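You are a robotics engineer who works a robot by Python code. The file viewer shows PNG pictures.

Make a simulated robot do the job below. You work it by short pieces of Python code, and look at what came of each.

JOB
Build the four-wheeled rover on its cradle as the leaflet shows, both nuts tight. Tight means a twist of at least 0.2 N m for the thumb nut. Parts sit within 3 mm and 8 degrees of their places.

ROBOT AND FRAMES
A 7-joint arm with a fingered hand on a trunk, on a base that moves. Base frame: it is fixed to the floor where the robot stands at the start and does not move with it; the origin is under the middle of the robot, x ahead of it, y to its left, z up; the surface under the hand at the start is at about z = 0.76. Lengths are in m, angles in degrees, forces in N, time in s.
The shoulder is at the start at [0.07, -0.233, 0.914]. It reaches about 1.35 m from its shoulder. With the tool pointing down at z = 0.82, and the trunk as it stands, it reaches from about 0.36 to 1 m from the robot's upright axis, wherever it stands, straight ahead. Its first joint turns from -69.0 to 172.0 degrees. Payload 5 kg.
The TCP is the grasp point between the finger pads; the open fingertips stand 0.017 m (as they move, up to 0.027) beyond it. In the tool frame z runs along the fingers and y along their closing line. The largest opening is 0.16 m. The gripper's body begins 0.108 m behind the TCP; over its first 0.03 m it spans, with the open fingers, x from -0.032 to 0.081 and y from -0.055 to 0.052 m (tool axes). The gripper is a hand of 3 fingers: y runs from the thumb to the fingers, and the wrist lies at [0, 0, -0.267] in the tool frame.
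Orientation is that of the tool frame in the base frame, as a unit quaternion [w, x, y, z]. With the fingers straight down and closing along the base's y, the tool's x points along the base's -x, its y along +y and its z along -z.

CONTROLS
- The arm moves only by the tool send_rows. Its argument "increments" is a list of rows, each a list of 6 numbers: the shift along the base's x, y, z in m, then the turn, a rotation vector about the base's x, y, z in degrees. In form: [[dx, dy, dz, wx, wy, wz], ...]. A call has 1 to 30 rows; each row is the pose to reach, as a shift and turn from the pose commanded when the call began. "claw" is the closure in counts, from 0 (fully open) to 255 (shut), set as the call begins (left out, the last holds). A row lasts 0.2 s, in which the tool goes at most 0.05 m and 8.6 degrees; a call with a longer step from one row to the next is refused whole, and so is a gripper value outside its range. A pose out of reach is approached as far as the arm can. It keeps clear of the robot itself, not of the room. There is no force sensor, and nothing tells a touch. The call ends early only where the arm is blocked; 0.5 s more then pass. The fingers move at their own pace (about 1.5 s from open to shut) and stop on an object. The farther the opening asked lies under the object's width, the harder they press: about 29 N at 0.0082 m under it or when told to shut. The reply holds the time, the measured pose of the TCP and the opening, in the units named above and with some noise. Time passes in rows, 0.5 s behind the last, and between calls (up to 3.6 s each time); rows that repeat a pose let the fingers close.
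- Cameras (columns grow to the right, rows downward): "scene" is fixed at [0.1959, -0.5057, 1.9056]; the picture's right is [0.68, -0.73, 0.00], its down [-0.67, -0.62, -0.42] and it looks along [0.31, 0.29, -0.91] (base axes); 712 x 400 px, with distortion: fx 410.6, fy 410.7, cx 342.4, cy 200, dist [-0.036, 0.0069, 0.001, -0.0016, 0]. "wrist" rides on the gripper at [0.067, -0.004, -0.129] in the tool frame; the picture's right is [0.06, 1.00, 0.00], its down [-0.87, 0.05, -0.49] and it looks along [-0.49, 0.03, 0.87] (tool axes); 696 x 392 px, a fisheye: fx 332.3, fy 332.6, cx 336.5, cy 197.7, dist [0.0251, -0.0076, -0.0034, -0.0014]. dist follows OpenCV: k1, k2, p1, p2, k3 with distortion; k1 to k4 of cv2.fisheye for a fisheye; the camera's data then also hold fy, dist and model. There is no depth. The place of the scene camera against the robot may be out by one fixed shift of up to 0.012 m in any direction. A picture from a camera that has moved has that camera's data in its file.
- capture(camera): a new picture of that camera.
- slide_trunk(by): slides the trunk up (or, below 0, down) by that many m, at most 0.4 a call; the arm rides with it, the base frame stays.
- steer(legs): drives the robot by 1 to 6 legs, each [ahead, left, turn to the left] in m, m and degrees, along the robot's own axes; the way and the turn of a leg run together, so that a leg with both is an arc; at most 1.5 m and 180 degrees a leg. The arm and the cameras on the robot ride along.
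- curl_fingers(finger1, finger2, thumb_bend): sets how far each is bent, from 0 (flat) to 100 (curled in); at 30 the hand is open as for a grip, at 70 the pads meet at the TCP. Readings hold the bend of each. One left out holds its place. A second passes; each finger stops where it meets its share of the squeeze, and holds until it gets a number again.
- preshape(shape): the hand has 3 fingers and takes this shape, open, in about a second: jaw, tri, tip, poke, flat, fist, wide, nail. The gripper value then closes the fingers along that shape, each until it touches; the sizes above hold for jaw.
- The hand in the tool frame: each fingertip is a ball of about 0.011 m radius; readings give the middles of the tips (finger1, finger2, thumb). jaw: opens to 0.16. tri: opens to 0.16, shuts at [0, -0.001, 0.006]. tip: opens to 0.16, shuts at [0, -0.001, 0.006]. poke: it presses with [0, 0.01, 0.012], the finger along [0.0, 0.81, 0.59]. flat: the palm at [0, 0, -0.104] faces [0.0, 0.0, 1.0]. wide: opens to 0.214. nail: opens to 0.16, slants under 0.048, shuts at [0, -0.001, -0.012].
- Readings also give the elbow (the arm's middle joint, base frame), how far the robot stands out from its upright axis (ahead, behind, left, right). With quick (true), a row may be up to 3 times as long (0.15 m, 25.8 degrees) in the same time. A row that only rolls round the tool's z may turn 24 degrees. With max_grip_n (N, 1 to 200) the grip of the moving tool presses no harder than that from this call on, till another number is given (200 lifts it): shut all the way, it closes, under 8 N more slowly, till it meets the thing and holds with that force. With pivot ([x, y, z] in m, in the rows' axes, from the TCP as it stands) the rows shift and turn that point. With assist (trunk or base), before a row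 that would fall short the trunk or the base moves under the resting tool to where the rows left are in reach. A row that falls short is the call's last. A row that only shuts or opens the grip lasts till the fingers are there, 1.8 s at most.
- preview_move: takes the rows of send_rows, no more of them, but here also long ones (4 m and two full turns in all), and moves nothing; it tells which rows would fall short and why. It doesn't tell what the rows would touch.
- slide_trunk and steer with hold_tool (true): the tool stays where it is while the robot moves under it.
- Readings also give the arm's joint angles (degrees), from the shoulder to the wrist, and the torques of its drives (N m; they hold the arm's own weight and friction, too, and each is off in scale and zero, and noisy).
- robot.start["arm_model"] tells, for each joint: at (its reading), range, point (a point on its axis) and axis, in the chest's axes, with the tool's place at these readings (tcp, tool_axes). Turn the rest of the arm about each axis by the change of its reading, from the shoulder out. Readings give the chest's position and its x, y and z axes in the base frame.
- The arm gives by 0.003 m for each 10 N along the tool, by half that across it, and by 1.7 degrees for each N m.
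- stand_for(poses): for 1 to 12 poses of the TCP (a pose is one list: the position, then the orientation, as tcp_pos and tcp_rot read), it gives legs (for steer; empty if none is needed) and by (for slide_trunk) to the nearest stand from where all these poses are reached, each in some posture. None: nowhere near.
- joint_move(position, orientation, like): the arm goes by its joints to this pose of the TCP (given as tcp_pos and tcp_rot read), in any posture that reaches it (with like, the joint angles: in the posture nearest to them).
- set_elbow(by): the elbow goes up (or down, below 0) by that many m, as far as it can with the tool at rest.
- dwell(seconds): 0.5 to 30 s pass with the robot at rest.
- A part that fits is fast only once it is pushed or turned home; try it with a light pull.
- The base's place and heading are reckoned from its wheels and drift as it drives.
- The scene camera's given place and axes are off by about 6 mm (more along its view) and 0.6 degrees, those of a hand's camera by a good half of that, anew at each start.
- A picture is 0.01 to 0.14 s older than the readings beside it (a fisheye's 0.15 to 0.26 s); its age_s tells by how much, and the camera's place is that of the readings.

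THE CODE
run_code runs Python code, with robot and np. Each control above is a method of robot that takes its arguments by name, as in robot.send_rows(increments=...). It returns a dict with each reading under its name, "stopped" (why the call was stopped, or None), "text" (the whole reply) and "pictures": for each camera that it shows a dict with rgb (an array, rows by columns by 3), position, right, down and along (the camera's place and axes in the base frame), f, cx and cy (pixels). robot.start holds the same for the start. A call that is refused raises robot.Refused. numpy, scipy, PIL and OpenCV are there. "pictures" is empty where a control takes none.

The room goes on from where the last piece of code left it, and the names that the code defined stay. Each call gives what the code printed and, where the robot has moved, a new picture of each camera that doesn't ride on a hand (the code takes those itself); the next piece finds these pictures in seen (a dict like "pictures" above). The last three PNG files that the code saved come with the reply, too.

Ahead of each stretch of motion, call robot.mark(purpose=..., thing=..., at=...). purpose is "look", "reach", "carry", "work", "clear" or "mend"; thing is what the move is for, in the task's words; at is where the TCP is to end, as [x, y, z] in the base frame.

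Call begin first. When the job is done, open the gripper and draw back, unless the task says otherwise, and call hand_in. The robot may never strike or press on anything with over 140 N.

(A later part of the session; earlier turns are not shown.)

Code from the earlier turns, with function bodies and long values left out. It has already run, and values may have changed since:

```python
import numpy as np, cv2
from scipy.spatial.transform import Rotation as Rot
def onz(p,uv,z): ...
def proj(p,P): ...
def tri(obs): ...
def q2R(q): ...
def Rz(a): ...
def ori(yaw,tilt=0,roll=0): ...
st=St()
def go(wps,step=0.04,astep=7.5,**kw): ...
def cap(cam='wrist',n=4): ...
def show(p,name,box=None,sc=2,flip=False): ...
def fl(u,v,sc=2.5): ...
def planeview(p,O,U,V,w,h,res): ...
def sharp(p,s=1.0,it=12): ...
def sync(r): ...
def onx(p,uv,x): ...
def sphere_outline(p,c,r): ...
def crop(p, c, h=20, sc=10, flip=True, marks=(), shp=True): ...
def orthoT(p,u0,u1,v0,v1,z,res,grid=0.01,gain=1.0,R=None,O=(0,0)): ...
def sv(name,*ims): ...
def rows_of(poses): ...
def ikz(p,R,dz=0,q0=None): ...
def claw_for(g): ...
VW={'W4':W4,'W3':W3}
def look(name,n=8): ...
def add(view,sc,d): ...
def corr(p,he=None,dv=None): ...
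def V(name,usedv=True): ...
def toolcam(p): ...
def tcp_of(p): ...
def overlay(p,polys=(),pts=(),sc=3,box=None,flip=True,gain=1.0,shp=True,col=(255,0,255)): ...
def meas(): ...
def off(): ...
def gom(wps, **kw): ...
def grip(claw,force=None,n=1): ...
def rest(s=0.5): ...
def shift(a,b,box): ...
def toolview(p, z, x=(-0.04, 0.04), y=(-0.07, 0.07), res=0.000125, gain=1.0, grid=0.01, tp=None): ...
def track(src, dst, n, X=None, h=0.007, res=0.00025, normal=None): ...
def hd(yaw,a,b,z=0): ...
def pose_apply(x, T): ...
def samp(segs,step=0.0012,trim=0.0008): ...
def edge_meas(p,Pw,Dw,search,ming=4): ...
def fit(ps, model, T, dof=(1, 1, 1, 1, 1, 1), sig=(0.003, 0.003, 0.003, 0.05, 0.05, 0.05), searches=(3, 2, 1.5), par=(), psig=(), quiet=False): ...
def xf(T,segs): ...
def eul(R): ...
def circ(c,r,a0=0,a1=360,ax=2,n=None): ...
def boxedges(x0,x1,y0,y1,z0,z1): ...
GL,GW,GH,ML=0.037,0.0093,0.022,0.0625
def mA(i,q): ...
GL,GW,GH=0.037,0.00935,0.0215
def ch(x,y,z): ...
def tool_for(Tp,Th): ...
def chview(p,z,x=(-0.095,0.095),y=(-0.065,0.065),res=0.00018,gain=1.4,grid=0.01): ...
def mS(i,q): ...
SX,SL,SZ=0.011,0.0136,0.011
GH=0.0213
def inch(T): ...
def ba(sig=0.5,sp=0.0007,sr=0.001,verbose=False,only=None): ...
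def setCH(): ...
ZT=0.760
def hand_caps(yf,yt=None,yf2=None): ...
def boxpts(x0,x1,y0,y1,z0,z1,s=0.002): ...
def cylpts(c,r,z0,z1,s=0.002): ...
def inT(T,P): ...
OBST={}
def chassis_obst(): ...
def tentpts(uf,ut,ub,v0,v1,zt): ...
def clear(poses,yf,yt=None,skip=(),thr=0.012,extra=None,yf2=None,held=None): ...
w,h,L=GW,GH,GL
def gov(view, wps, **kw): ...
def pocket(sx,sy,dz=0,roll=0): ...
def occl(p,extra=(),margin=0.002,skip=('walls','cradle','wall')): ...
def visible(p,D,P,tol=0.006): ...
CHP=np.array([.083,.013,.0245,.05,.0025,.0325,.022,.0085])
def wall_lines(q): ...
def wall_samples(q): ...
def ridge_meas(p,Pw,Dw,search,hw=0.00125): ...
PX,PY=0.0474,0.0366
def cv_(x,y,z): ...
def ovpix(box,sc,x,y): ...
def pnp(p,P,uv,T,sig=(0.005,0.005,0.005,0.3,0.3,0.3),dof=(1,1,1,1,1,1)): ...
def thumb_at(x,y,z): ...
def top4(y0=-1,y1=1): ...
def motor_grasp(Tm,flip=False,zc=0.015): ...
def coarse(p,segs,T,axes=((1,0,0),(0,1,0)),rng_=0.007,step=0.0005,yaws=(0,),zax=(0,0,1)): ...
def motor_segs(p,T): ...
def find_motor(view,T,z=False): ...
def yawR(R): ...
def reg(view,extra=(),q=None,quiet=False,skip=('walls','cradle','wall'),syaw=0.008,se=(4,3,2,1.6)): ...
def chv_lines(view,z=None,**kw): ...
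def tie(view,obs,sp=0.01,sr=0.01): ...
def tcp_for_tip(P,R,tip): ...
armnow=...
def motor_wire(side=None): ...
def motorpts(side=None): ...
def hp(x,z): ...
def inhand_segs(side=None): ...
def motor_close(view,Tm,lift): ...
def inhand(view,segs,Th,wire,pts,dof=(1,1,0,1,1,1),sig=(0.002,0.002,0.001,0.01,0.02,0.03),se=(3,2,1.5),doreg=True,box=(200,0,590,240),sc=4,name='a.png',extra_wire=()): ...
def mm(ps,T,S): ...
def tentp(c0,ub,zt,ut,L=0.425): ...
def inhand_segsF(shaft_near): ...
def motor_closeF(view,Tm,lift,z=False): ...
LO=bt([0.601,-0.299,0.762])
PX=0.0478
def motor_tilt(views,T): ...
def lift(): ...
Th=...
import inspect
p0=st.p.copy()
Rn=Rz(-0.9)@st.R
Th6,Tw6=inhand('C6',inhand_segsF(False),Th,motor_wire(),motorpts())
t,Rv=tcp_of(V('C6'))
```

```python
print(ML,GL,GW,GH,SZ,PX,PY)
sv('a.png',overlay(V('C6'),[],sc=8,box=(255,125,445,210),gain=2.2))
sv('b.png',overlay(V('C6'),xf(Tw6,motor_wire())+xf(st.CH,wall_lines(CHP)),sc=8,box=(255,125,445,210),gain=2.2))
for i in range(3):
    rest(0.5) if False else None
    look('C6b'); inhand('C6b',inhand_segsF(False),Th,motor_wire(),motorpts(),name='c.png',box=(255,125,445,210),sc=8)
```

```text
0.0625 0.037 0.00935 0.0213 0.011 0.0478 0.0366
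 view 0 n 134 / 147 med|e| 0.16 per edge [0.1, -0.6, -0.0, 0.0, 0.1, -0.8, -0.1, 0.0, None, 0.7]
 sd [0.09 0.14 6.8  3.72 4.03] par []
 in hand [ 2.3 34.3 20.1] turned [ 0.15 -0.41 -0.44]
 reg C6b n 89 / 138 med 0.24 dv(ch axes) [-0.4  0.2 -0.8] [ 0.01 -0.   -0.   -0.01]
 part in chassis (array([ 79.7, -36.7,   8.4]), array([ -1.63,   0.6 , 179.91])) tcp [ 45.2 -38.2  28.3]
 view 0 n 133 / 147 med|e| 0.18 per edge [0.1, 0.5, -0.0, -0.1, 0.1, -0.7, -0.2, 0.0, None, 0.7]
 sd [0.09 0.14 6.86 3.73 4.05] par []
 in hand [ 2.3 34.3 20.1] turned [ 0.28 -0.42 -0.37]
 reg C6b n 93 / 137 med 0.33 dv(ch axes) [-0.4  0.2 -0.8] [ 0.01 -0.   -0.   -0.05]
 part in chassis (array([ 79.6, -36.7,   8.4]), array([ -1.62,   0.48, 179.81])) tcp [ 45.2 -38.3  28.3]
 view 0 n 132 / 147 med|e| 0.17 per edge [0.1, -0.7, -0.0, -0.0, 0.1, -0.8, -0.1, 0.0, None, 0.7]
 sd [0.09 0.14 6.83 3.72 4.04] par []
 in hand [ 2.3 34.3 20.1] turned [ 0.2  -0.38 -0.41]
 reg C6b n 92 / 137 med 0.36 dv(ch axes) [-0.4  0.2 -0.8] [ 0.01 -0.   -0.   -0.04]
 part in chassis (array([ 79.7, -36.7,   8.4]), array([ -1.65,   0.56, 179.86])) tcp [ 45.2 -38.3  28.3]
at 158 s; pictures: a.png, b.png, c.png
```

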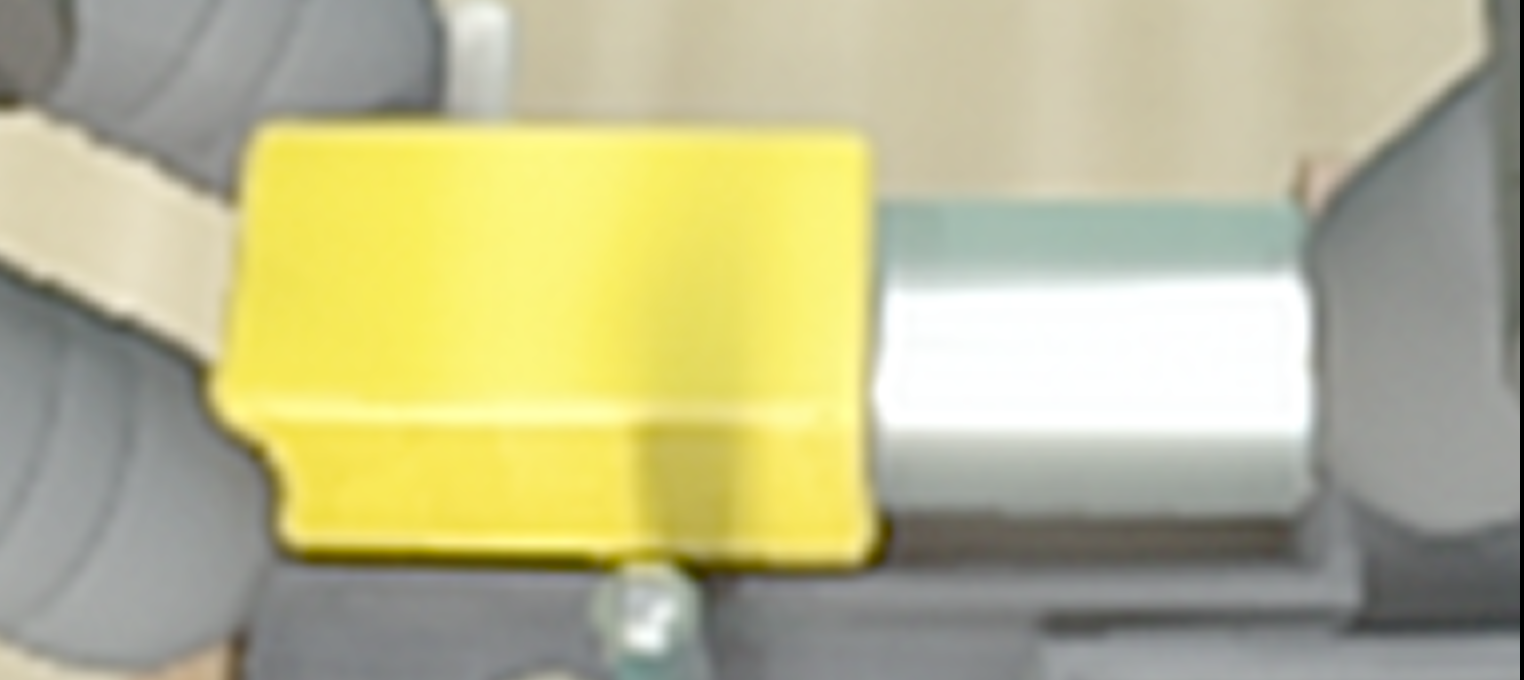

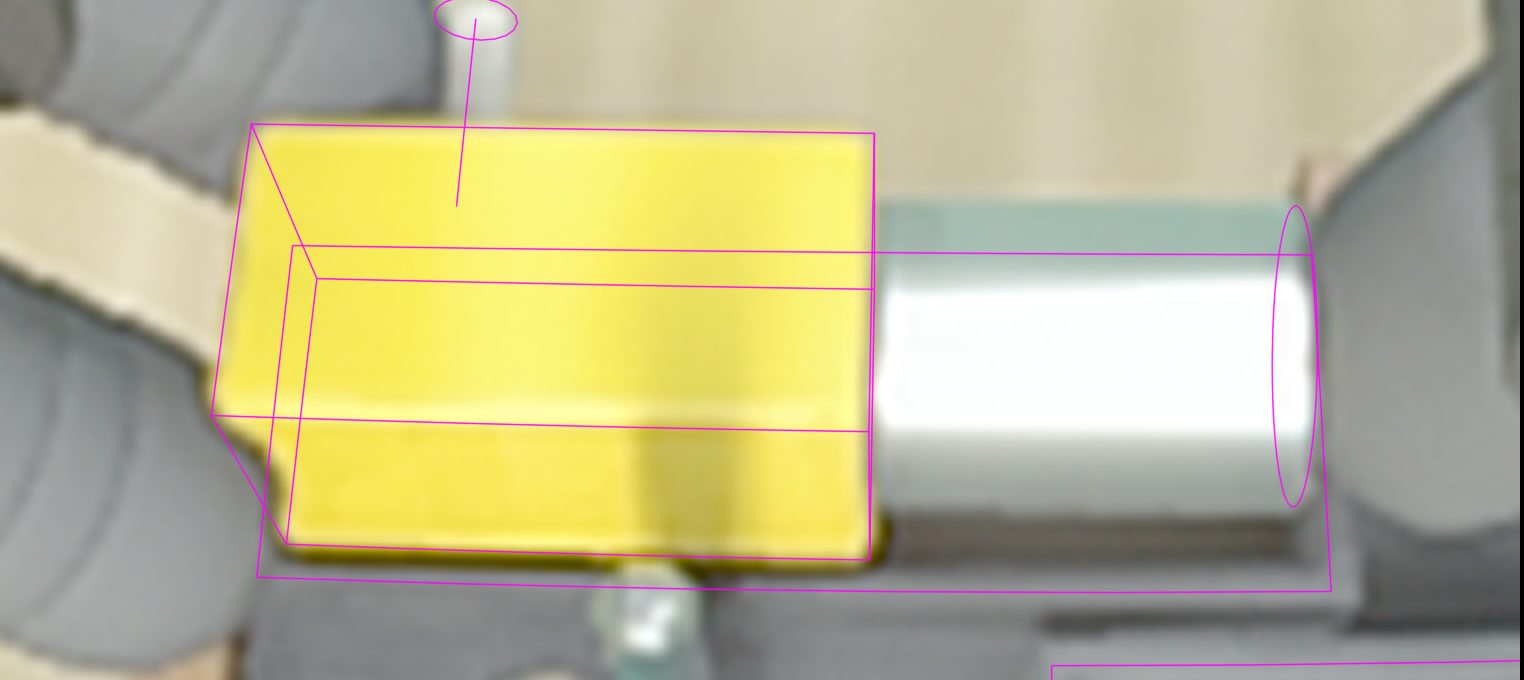

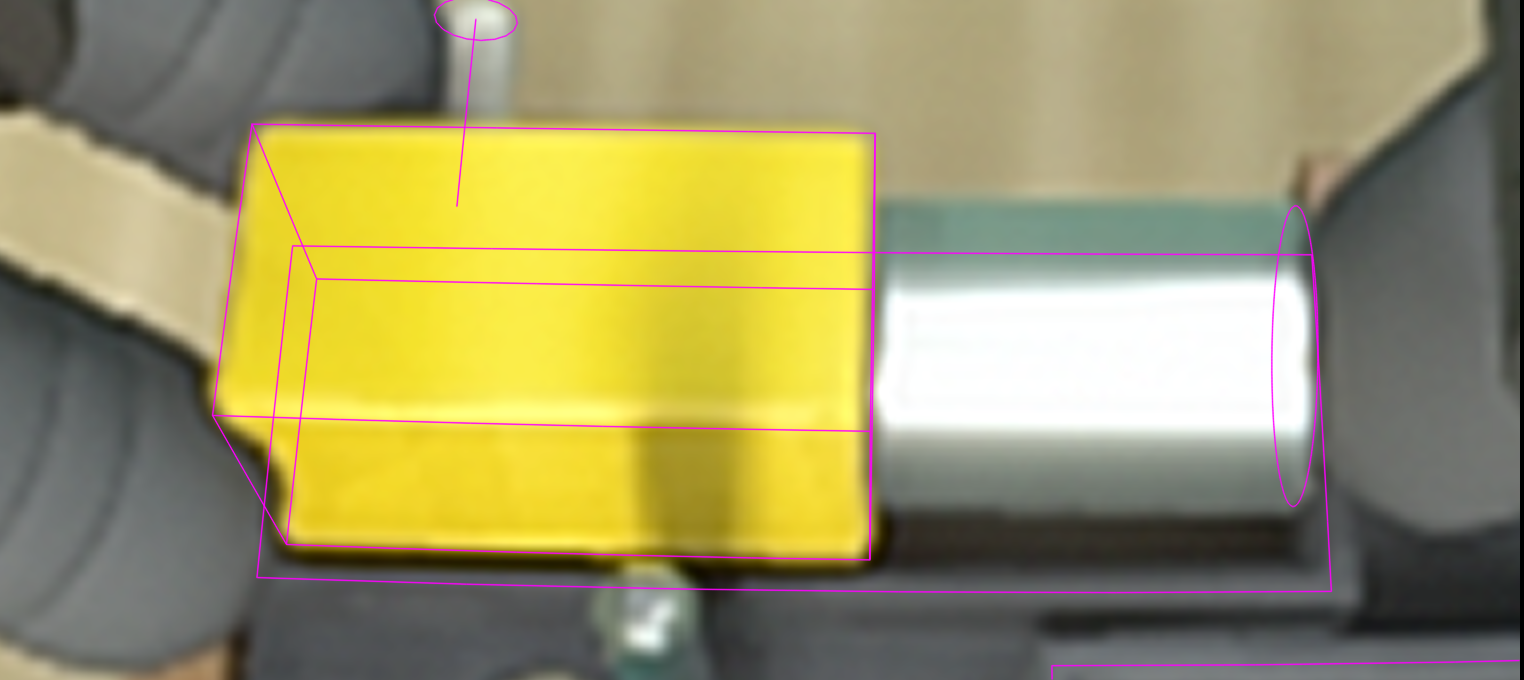

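```python
p0=st.p.copy()
robot.mark(purpose="carry",thing="motor (far right) into its pocket",at=list(p0+cv_(-1.0,-0.3,0)))
go([(p0+cv_(-0.8,-0.3,4.2),None,0.005),(p0+cv_(-1.0,-0.3,3.8),None,0.005),(p0+cv_(-1.0,-0.3,0),None,0.002)])
rest(); look('C7')
Th7,Tw7=inhand('C7',inhand_segsF(False),Th,motor_wire(),motorpts(),box=(255,125,445,210),sc=8)
```

```text
t 159.3 tcp [0.4073, -0.0642, 0.8286] err mm [ 1.3 -0.5  2.9] deg [ 0.2 -0.6 -0.5] gap 0.0554 stopped None
 view 0 n 138 / 147 med|e| 0.19 per edge [-0.1, 0.6, 0.1, -0.0, 0.0, -0.2, -0.3, 0.1, None, 0.4]
 sd [0.09 0.14 6.61 4.   3.53] par []
 in hand [ 2.4 34.1 20.1] turned [ 0.21 -0.84  0.14]
 reg C7 n 91 / 139 med 0.25 dv(ch axes) [-0.7  0.3 -0.6] [ 0.  0. -0.  0.]
 part in chassis (array([ 79.8, -37.1,   7.2]), array([ -1.12,   0.87, 179.32])) tcp [ 45.4 -38.7  26.9]
at 160 s; pictures: scene, a.png
```

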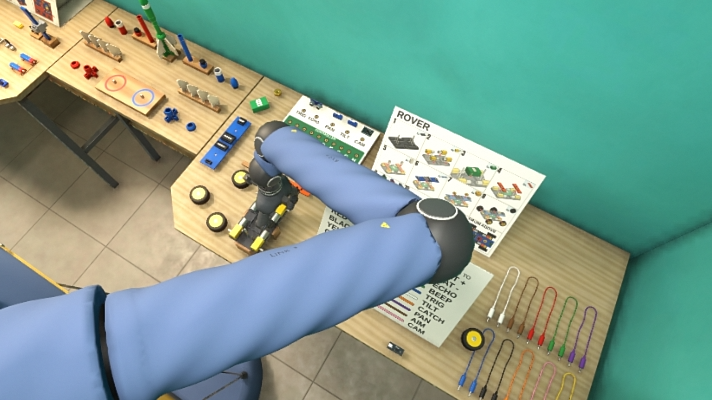

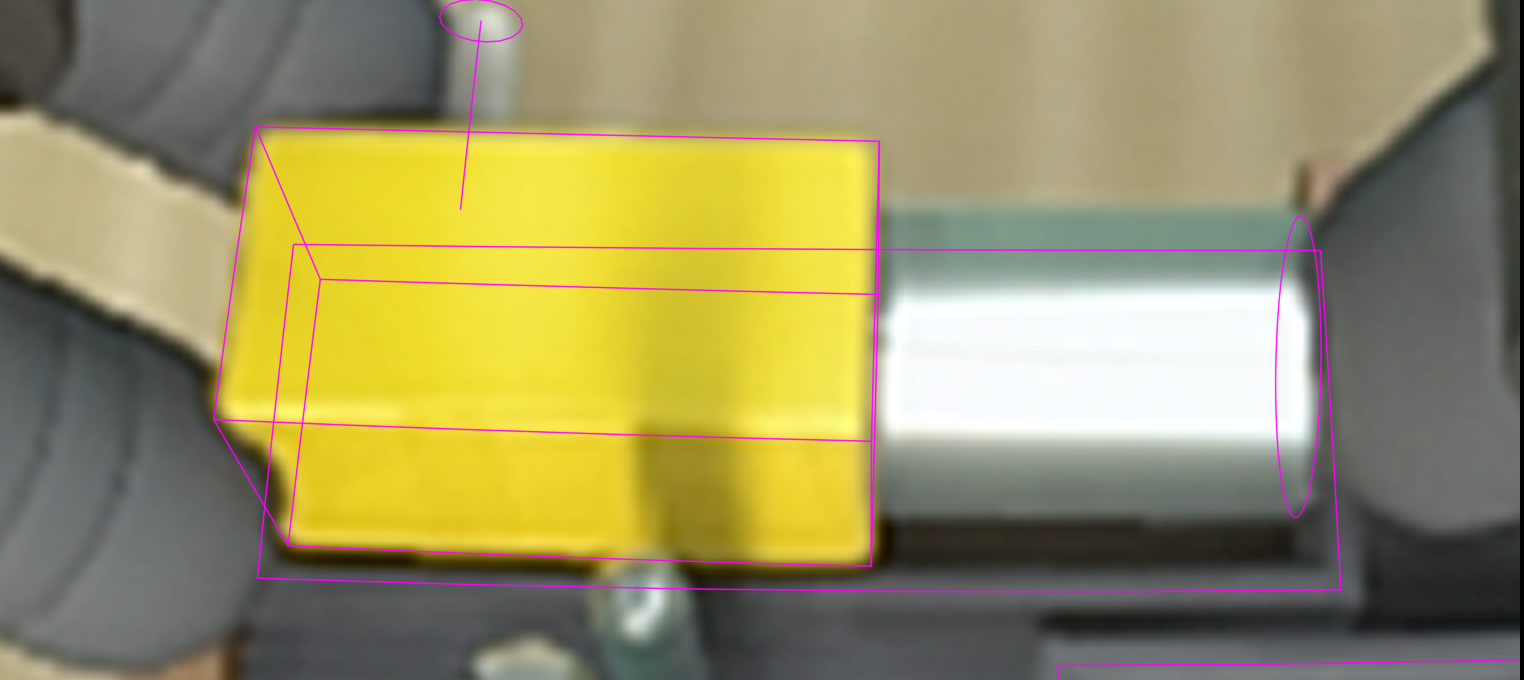

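```python
for i,l in enumerate(st.log):
    pc=st.CH[1].T@(np.array(l['tcp_pos'])-st.CH[0])*1000
    if abs(pc[0])<100 and abs(pc[1])<60 and pc[2]<45:
        E=Rot.from_matrix(q2R(l['tcp_rot'])@l['cR'].T).as_rotvec(degrees=True)
        print(i,np.round(pc,1),'err',np.round(st.CH[1].T@(np.array(l['tcp_pos'])-l['cp'])*1000,1),np.round(st.CH[1].T@E,1),'yaw',round(yawR(l['cR'])),np.round(np.array(l['fingertips'])[:,1]*1000,1), np.round(l['joint_torques'],1) if 'joint_torques' in l else '')
print(st.last.keys())
t,Rv=tcp_of(V('C7'))
clear((t,Rv),0.0407,0.0388,yf2=0.035,thr=0.02)
print(armnow())
```

```text
15 [-24.5 -40.3  30.1] err [-0.8 -1.5  0.2] [0.  0.  0.1] yaw -84 [ 50.6  52.4 -52.5] 
16 [-24.5 -40.2  30.5] err [-0.8 -1.4  0.6] [ 0.2 -0.   0.1] yaw -84 [ 37.2  39.1 -38.9] 
17 [-49.1 -40.6  34.2] err [ 0.1 -1.1 -0.9] [ 0.  -0.2 -0.2] yaw -76 [ 37.2  39.1 -38.9] 
18 [-47.4 -37.8  30. ] err [ 1.  -1.2  2.4] [-0.  -0.5 -0.3] yaw -76 [ 37.2  38.4 -38.9] 
19 [-49.5 -37.6  29.3] err [-0.6 -1.  -0.8] [ 0.2 -0.2 -0.3] yaw -76 [ 45.8  47.1 -47.6] 
26 [49.8 36.9 34.6] err [-0.1  0.6 -1. ] [ 0.1  0.1 -0.4] yaw 102 [ 37.6  36.9 -39. ] 
27 [49.7 34.7 28.3] err [-0.8 -1.4 -0. ] [ 0.4  0.2 -0.3] yaw 103 [ 37.6  36.9 -39. ] 
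28 [49.6 34.7 28.2] err [-0.7 -1.4  0.9] [ 0.4  0.2 -0.3] yaw 103 [ 37.6  36.9 -39. ] 
29 [50.  34.6 28.8] err [-0.3 -1.5  1.5] [ 0.2  0.4 -0.3] yaw 103 [ 48.3  45.9 -47.8] 
36 [ 49.2 -38.8  36. ] err [-1.  -0.5 -0.3] [0.  0.2 0.1] yaw 102 [ 38.4  37.1 -38.7] 
37 [-93.7 -39.5  44.1] err [ 0.1 -1.   8.8] [-0.  -1.  -0.1] yaw 102 [ 38.4  37.1 -37.4] 
45 [-42.7  34.2  38.4] err [ 0.5 -1.5  0.3] [ 0.3  0.2 -0.2] yaw 105 [ 33.6  42.2 -37.9] 
46 [-42.8  34.2  28.7] err [-0.4 -1.5  0.9] [ 0.2  0.2 -0.2] yaw 105 [ 33.6  42.2 -37.9] 
47 [-42.6  34.3  28.7] err [-0.2 -1.4  0.9] [ 0.2  0.1 -0.2] yaw 105 [ 45.3  45.2 -46.1] 
55 [ 44.6 -41.1  33.8] err [-0.2 -2.9 -0.7] [0. 0. 0.] yaw -79 [ 40.7  35.  -38.8] 
56 [ 45.5 -37.9  28.5] err [-0.7  0.2  3.5] [ 0.1 -0.4 -0.5] yaw -80 [ 40.7  35.  -38.8] 
57 [ 46.4 -39.1  27.9] err [ 1.2 -0.7  2.9] [ 0.1 -0.6 -0.5] yaw -80 [ 40.7  35.  -38.8] 
dict_keys(['stopped', 'text', 'clock', 'tcp_pos', 'tcp_rot', 'finger_gap', 'shape', 'bend', 'fingertips', 'joint angles', 'joint torques', 'elbow', 'trunk travel left (down, up)', 'robot x, y, heading', 'stands out', 'chest position', 'chest axes', 'pictures'])
  clear: {'walls': (2.6, 'f2tip', 0), 'cradle': (7.5, 'f1tip', 0), 'motNR': (10.0, 'thtip', 0)} of 1
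arm clear 0.102
None
at 160 s; pictures: none, as the robot has not moved
```

```python
p0=st.p.copy()
go([(p0+cv_(0.2,0,3.6),None,0.005)])
rest(); look('C8')
Th8,Tw8=inhand('C8',inhand_segsF(False),Th,motor_wire(),motorpts(),box=(255,125,445,210),sc=8)
```

```text
t 160.2 tcp [0.4067, -0.0639, 0.8297] err mm [ 0.5 -0.2  0.4] deg [ 0.4 -0.4 -0.5] gap 0.055 stopped None
 view 0 n 135 / 147 med|e| 0.2 per edge [-0.0, 0.1, 0.1, -0.1, 0.0, -0.2, -0.0, 0.1, None, 0.3]
 sd [0.09 0.12 6.29 3.81 3.4 ] par []
 in hand [ 2.6 34.1 20.1] turned [-0.13 -0.43 -0.16]
 reg C8 n 92 / 134 med 0.22 dv(ch axes) [-0.7 -0.5 -0.9] [ 0.   -0.   -0.   -0.05]
 part in chassis (array([ 79.5, -37. ,   8.8]), array([ -1.58,   0.79, 179.5 ])) tcp [ 45.3 -38.7  28.7]
at 161 s; pictures: scene, a.png
```

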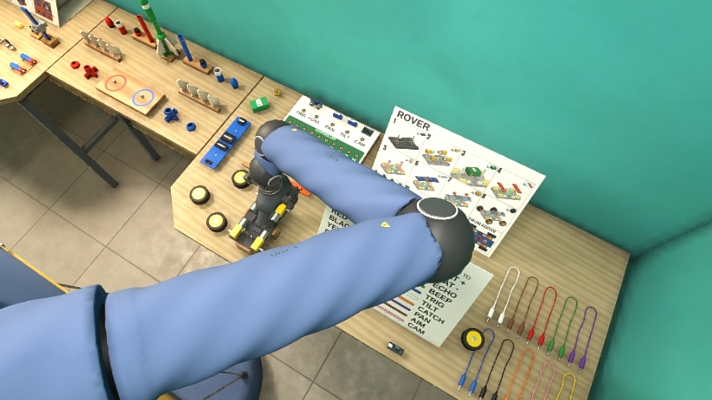

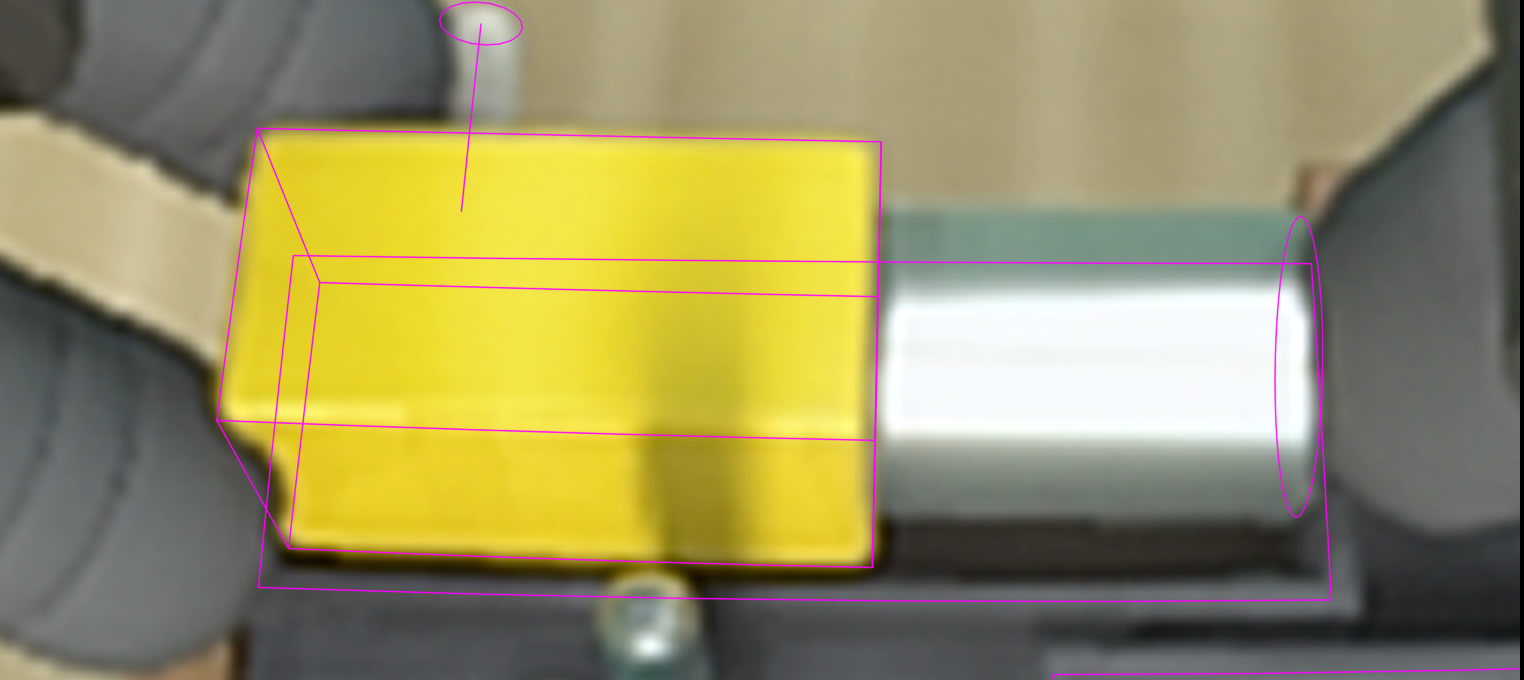

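```python
robot.mark(purpose="clear",thing="motor (far right)",at=list(st.p))
grip(claw_for(0.068))
rest(); look('C9')
reg('C9',[inT(pocket(1,-1,0.001),motorpts(1))])
sv('a.png',overlay(V('C9'),xf(pocket(1,-1,0.0),motor_wire(1))+xf(st.CH,wall_lines(CHP)),sc=6,box=(225,100,475,230),gain=1.6))
```

```text
t 161.9 tcp [0.407, -0.0639, 0.8293] err mm [ 0.8 -0.2 -0. ] deg [ 0.3  0.  -0.5] gap 0.0684 stopped None
   tips [[0.0149, 0.0449, 0.0059], [-0.0152, 0.045, 0.0062], [-0.0002, -0.046, 0.0057]] bend [53.0, 53.0, 53.0]
 reg C9 n 89 / 137 med 0.22 dv(ch axes) [-0.9  0.   0.2] [0.   0.01 0.   0.12]
at 162 s; pictures: scene, a.png
```

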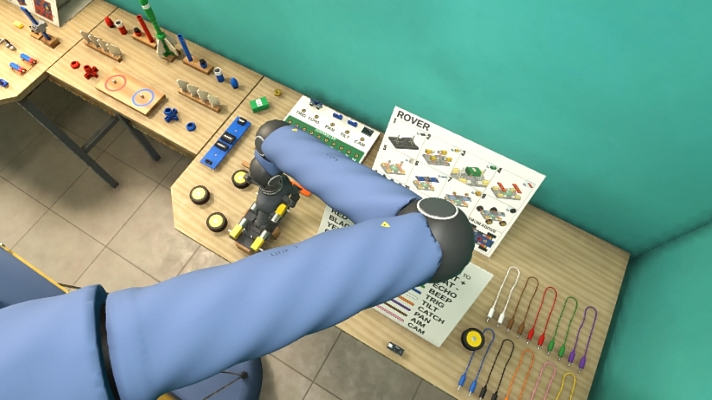

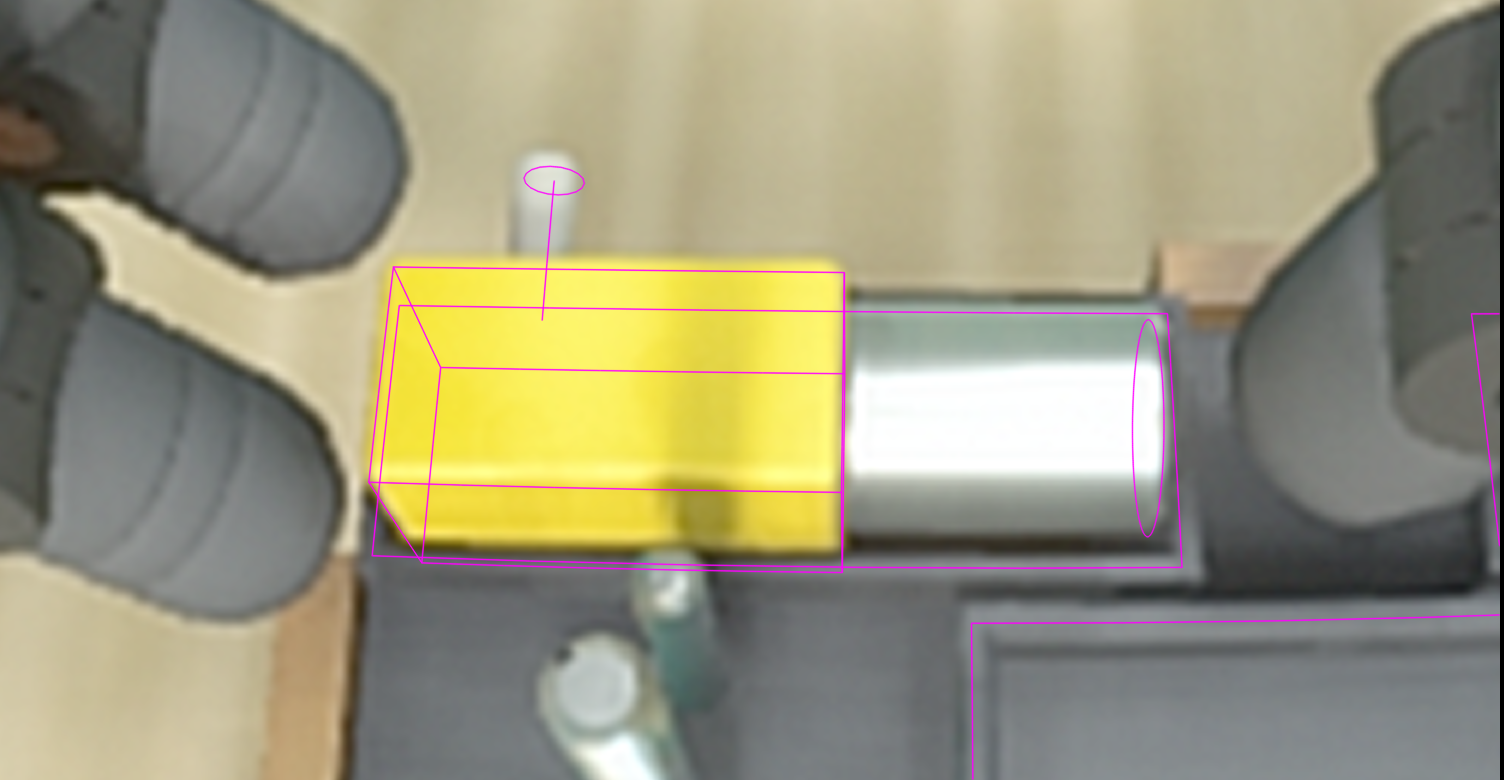

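```python
OBST['motFR']=inT(pocket(1,-1,0.001),motorpts(1))
print(list(VW.keys()))
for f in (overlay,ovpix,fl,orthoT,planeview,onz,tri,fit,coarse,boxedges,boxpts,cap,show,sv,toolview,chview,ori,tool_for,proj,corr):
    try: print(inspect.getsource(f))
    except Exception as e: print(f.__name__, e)
B=np.array([0.655,0.30,0.78])
for k in VW:
    try:
        p=V(k); uv=proj(p,B[None])[0]; d=np.linalg.norm(p['position']-B)
        if 10<uv[0]<686 and 10<uv[1]<382 and (B-p['position'])@p['along']>0: print(k,np.round(uv),round(d,2))
    except Exception as e: pass
```

```text
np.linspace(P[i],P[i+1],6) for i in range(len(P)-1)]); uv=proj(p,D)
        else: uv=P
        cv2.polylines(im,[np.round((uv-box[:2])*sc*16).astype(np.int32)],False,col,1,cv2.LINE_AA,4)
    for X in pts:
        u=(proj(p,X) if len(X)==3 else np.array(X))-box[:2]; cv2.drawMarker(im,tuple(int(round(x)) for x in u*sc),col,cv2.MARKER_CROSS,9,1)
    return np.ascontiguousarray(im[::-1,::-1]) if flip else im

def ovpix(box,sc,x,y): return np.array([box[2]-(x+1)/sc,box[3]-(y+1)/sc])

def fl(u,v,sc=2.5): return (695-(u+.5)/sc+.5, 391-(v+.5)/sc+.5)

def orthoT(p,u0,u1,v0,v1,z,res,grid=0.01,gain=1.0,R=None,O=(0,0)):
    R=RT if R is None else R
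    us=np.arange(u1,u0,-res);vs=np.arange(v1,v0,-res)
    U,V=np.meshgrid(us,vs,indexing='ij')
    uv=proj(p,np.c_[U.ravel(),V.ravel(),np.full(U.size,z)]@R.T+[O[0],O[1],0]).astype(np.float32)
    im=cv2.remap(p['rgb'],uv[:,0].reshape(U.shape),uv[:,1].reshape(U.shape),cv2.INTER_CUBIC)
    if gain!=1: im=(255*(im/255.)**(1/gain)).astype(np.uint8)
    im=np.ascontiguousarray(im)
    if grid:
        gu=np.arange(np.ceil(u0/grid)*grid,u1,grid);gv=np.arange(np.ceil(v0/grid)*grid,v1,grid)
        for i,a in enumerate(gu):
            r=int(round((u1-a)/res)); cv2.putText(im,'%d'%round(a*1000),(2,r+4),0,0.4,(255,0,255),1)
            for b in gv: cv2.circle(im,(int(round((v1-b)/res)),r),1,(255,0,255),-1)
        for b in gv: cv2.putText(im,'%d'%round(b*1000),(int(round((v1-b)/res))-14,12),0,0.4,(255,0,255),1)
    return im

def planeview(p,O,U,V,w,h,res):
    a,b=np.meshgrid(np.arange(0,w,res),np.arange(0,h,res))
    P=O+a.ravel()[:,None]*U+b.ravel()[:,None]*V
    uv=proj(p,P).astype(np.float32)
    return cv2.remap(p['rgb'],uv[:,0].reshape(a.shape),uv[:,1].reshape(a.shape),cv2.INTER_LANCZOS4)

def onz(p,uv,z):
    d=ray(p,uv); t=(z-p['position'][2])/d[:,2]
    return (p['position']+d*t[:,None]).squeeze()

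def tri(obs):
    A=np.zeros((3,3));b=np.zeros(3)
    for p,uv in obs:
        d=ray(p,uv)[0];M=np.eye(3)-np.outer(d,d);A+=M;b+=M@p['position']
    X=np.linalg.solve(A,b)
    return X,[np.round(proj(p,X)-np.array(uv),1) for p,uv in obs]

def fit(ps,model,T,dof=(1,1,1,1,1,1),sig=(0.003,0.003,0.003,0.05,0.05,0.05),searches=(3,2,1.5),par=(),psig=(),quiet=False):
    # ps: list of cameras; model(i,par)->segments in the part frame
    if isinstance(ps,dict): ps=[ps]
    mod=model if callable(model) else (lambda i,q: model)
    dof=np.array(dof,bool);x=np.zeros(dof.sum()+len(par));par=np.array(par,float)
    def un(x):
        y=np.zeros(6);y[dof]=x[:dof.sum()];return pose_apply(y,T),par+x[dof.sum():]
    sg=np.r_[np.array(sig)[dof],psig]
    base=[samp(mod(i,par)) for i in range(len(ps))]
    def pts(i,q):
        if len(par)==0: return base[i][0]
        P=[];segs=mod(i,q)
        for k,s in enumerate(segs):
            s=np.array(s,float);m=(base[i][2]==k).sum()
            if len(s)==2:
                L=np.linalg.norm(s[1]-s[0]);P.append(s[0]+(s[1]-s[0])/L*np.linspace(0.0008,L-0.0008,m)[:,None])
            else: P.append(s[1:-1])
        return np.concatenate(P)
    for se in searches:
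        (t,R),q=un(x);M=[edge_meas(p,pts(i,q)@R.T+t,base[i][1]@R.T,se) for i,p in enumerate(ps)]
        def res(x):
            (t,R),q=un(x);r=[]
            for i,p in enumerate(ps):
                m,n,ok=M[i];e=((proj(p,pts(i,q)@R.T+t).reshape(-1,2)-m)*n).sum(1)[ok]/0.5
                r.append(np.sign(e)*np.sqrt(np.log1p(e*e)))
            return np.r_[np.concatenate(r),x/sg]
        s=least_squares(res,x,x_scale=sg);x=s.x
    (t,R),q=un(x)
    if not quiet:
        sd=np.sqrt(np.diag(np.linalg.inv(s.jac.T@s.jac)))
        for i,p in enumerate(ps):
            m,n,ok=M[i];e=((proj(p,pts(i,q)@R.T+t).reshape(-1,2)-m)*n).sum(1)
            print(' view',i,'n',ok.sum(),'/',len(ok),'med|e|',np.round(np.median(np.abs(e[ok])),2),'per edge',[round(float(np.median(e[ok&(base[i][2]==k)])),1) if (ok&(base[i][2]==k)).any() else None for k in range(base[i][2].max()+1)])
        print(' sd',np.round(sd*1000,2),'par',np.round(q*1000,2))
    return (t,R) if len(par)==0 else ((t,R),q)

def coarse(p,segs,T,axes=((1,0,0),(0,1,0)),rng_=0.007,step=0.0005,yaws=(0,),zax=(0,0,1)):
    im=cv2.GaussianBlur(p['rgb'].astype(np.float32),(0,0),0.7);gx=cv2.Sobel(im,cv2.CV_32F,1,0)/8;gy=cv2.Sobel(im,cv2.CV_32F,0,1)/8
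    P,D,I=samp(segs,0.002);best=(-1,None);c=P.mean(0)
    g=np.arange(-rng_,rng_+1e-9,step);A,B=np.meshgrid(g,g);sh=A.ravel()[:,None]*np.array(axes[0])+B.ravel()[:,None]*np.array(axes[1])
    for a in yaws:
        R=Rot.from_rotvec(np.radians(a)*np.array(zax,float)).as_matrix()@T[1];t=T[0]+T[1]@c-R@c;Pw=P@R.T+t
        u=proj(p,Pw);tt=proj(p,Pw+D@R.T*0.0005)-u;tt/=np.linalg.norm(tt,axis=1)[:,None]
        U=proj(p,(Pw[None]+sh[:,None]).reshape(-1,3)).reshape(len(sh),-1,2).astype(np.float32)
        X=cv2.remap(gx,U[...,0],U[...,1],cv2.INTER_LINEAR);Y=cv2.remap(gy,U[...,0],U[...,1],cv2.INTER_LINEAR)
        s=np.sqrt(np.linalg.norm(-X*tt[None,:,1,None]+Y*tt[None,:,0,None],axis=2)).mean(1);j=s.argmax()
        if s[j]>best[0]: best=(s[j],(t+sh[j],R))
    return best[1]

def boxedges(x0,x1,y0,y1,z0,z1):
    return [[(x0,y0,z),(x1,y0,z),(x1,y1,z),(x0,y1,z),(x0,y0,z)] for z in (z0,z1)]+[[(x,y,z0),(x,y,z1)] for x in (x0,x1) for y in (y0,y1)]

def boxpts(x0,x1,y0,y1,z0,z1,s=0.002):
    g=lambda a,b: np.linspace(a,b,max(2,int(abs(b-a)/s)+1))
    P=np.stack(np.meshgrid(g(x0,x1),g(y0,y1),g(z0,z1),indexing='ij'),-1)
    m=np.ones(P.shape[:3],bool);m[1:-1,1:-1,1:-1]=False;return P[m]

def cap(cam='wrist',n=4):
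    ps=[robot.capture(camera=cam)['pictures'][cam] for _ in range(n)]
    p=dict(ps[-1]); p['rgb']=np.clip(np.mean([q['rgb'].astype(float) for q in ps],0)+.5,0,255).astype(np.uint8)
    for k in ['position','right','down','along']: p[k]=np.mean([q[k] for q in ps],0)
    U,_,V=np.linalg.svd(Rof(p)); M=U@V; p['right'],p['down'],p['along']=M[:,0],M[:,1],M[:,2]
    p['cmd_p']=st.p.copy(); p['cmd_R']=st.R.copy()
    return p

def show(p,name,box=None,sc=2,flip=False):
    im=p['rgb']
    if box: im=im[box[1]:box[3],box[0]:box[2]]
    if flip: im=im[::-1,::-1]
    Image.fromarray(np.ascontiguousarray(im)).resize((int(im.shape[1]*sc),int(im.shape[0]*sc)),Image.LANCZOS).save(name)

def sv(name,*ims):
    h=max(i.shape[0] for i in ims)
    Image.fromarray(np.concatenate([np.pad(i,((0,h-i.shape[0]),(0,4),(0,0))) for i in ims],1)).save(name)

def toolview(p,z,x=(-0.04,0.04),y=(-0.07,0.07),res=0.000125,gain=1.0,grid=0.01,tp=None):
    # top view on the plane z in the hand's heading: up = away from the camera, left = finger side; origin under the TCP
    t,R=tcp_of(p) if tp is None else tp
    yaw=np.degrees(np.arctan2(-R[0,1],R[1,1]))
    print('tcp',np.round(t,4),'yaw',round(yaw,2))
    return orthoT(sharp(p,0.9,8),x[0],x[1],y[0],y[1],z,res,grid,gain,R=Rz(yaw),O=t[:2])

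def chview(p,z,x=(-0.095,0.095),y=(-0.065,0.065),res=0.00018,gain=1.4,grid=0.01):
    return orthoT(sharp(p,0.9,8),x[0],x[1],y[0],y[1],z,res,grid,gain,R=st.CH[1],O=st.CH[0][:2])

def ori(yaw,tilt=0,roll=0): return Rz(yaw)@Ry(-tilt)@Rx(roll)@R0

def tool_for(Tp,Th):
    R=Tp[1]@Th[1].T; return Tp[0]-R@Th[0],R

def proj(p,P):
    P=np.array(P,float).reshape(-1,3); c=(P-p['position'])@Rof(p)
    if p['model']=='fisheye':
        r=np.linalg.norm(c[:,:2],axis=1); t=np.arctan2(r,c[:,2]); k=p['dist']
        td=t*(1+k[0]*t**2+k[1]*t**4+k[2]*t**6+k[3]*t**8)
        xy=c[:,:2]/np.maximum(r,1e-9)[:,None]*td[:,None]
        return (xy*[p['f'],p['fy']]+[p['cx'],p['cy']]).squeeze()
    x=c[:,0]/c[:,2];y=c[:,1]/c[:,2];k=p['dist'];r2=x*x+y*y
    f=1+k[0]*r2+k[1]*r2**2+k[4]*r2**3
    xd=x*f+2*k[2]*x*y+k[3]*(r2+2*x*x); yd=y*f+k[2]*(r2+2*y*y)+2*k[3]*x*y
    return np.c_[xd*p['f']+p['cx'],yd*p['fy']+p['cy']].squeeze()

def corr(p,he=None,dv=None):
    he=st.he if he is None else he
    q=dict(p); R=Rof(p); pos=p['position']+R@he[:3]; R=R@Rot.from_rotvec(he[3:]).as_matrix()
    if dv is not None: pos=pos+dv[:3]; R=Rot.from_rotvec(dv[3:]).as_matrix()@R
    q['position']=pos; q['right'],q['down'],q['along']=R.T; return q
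at 162 s; pictures: none, as the robot has not moved
```

```python
print(list(VW.keys()))
def seenin(B,maxn=6,sc=6,half=0.07,name='a.png',keys=None):
    out=[]
    for k in (keys or VW):
        try:
            p=V(k) if VW[k]['model']=='fisheye' else VW[k]
            uv=proj(p,B); d=np.linalg.norm(p['position']-B)
            if 10<uv[0]<686 and 10<uv[1]<382 and (B-p['position'])@p['along']>0: out.append((d,k,uv,p))
        except Exception as e: pass
    out.sort(key=lambda o:o[0]); print([(o[1],round(o[0],2),np.round(o[2]).tolist()) for o in out[:14]])
    ims=[]
    for d,k,uv,p in out[:maxn]:
        hp=half/d*p['f']; s=380/(2*hp)
        M=np.array([[s,0,190-s*uv[0]],[0,s,190-s*uv[1]]]); im=cv2.warpAffine(p['rgb'],M,(380,380),flags=cv2.INTER_LANCZOS4)
        if p['model']=='fisheye': im=np.ascontiguousarray(im[::-1,::-1])
        cv2.putText(im,k,(4,16),0,0.6,(255,0,255),2); ims.append(im)
    if ims: sv(name,*ims)
seenin(np.array([0.655,0.30,0.78]),4)
S=cap('scene',12); VW['S5']=S
show(S,'b.png',box=(170,70,310,250),sc=6)
```

```text
['W4', 'W3', 'A1', 'A2', 'A2b', 'A2c', 'A2d', 'A3', 'A4', 'A5', 'A6', 'A7', 'A8', 'A9', 'A10', 'A11', 'A12', 'A13', 'A14', 'A15', 'A16', 'B1', 'B2', 'B3', 'B4', 'B5', 'B6', 'W1', 'W0', 'D1', 'D2', 'D3', 'D3h', 'D4', 'P1', 'P2', 'D5', 'D6', 'D7', 'D7g', 'D7h', 'D8', 'D9', 'D10', 'D11', 'C1', 'C2', 'C3', 'C4', 'C4g', 'C4h', 'C5', 'C6', 'C6b', 'C7', 'C8', 'C9']
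[('B5', np.float64(0.47), [64.0, 319.0]), ('B4', np.float64(0.47), [69.0, 316.0]), ('B6', np.float64(0.48), [75.0, 304.0]), ('D4', np.float64(0.52), [90.0, 347.0]), ('D10', np.float64(0.53), [11.0, 299.0]), ('D9', np.float64(0.53), [13.0, 291.0]), ('D11', np.float64(0.55), [27.0, 279.0]), ('W4', np.float64(0.59), [571.0, 292.0]), ('P2', np.float64(0.61), [34.0, 266.0]), ('P1', np.float64(0.62), [31.0, 319.0]), ('W0', np.float64(0.64), [590.0, 27.0]), ('W1', np.float64(0.79), [680.0, 173.0]), ('W3', np.float64(0.81), [540.0, 201.0])]
at 162 s; pictures: a.png, b.png
```

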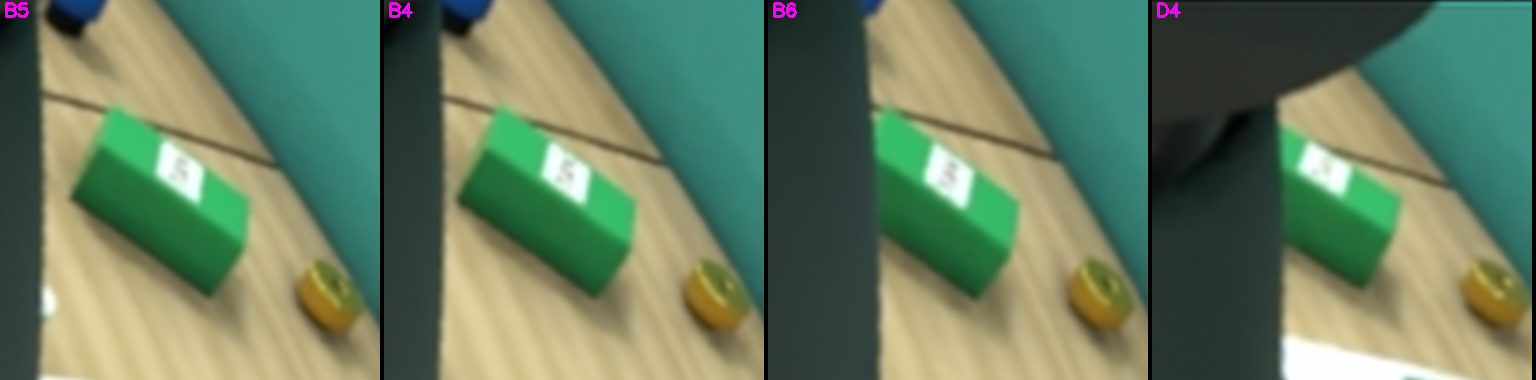

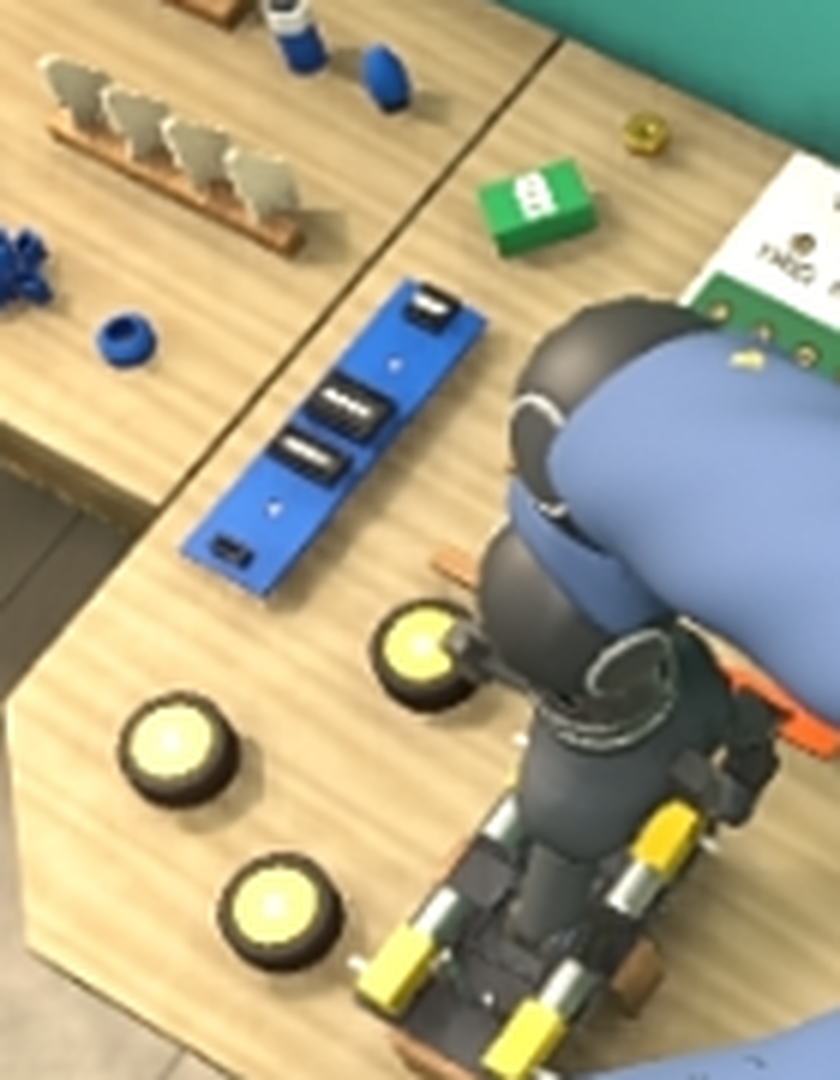

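```python
S=VW['S5']
tc=np.array([(478,190),(571,158),(595,205),(500,238)])/6+[170,70]-0.5
P=onz(S,tc,ZT+0.026); print(np.round(P,4),np.linalg.norm(np.roll(P,-1,0)-P,axis=1))
def box_segs(p,T,l,w_,h_,z0=0):
    # edges of a box that face the camera
    c=T[1].T@(p['position']-T[0]); lo=np.array([-l/2,-w_/2,z0]);hi=np.array([l/2,w_/2,z0+h_]);out=[]
    for ax in range(3):
        a,b=[k for k in range(3) if k!=ax]
        for sa in(0,1):
            for sb in(0,1):
                va=(c[a]>hi[a]) if sa else (c[a]<lo[a]); vb=(c[b]>hi[b]) if sb else (c[b]<lo[b])
                if va or vb:
                    A=np.zeros(3);A[a]=(lo,hi)[sa][a];A[b]=(lo,hi)[sb][b];B_=A.copy();A[ax]=lo[ax];B_[ax]=hi[ax];out.append([A,B_])
    return out
d=P[1]-P[0]+P[2]-P[3]; yaw=np.degrees(np.arctan2(d[1],d[0])); print(yaw)
T0=(np.r_[P.mean(0)[:2],ZT],Rz(yaw))
for k in ['B5','W4','W3']:
    p=V(k); Tc=coarse(p,box_segs(p,T0,.058,.036,.026),T0,rng_=0.025,step=0.001,yaws=(-6,-3,0,3,6)); print(k,Tc[0],eul(Tc[1]))
    uv=proj(p,Tc[0]); bx=(int(max(0,uv[0]-40)),int(max(0,uv[1]-40)),int(min(696,uv[0]+40)),int(uv[1]+40))
    globals()['im_'+k]=overlay(p,xf(Tc,box_segs(p,Tc,.058,.036,.026)),sc=6,box=bx)
sv('a.png',im_B5,im_W4,im_W3)
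```

```text
[[0.6343 0.3307 0.786 ]
 [0.6854 0.3087 0.786 ]
 [0.672  0.2741 0.786 ]
 [0.6203 0.2964 0.786 ]] [0.05566434 0.03712806 0.05633856 0.03706982]
-23.365144229111802
B5 [0.64708775 0.29815637 0.76      ] [  0.     0.   -26.37]
W4 [0.65415993 0.32682244 0.76      ] [  0.     0.   -29.37]
W3 [0.67769674 0.29632529 0.76      ] [  0.     0.   -20.37]
at 162 s; pictures: a.png
```

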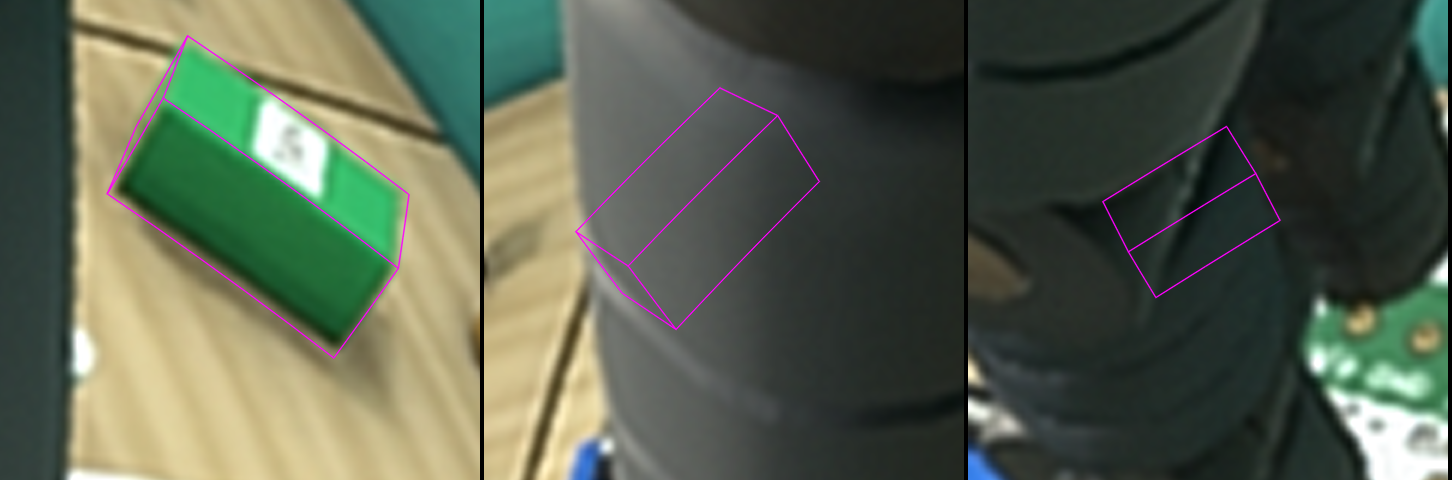

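```python
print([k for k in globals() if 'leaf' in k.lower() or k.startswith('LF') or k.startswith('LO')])
import os; print([f for f in os.listdir('.') if f.endswith('.png')], os.getcwd())
Lp=OBST['leaflet']; c=Lp.mean(0); print(c, Lp.min(0), Lp.max(0))
seenin(c,4,half=0.25)
```

```text
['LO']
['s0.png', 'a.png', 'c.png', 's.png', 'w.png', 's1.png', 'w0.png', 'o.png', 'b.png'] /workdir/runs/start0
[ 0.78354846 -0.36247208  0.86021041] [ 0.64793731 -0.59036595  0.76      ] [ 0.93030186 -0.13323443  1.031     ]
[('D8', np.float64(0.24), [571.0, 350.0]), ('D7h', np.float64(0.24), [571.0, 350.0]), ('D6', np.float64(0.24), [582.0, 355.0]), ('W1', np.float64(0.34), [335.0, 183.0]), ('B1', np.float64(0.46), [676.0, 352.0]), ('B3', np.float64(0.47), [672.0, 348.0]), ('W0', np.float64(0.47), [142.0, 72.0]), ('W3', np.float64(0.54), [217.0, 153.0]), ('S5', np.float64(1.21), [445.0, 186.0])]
at 162 s; pictures: a.png
```

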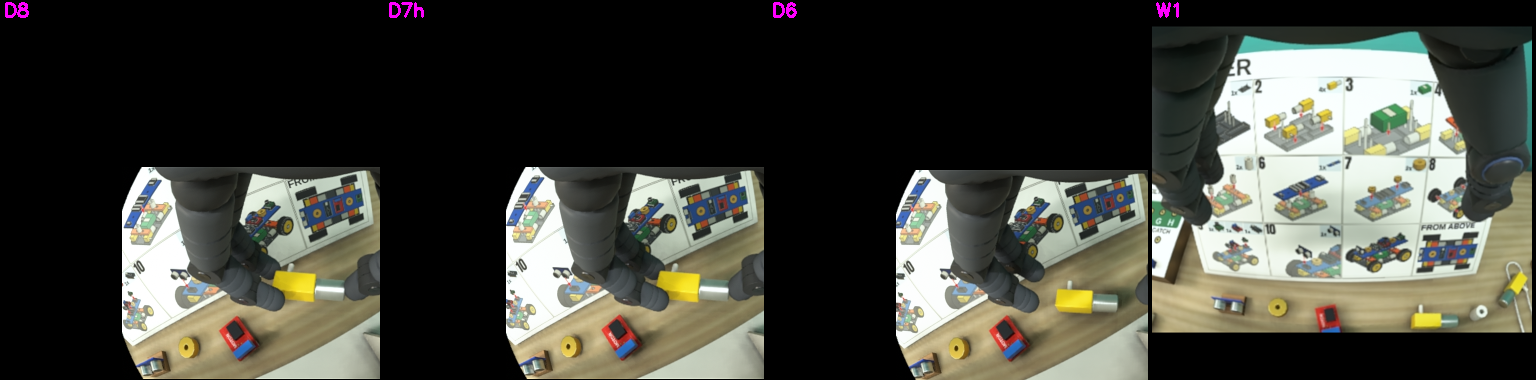

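```python
print(LO)
sv('a.png',overlay(sharp(V('W1'),0.9,8),[],sc=5,box=(190,150,500,340)))
sv('b.png',overlay(sharp(V('W1'),0.9,8),[],sc=5,box=(190,50,500,230)))
sv('c.png',overlay(sharp(V('D6'),0.9,8),[],sc=2.3,box=(0,150,696,392)))
```

```text
[ 0.64793731 -0.17544015  0.762     ]
at 162 s; pictures: a.png, b.png, c.png
```

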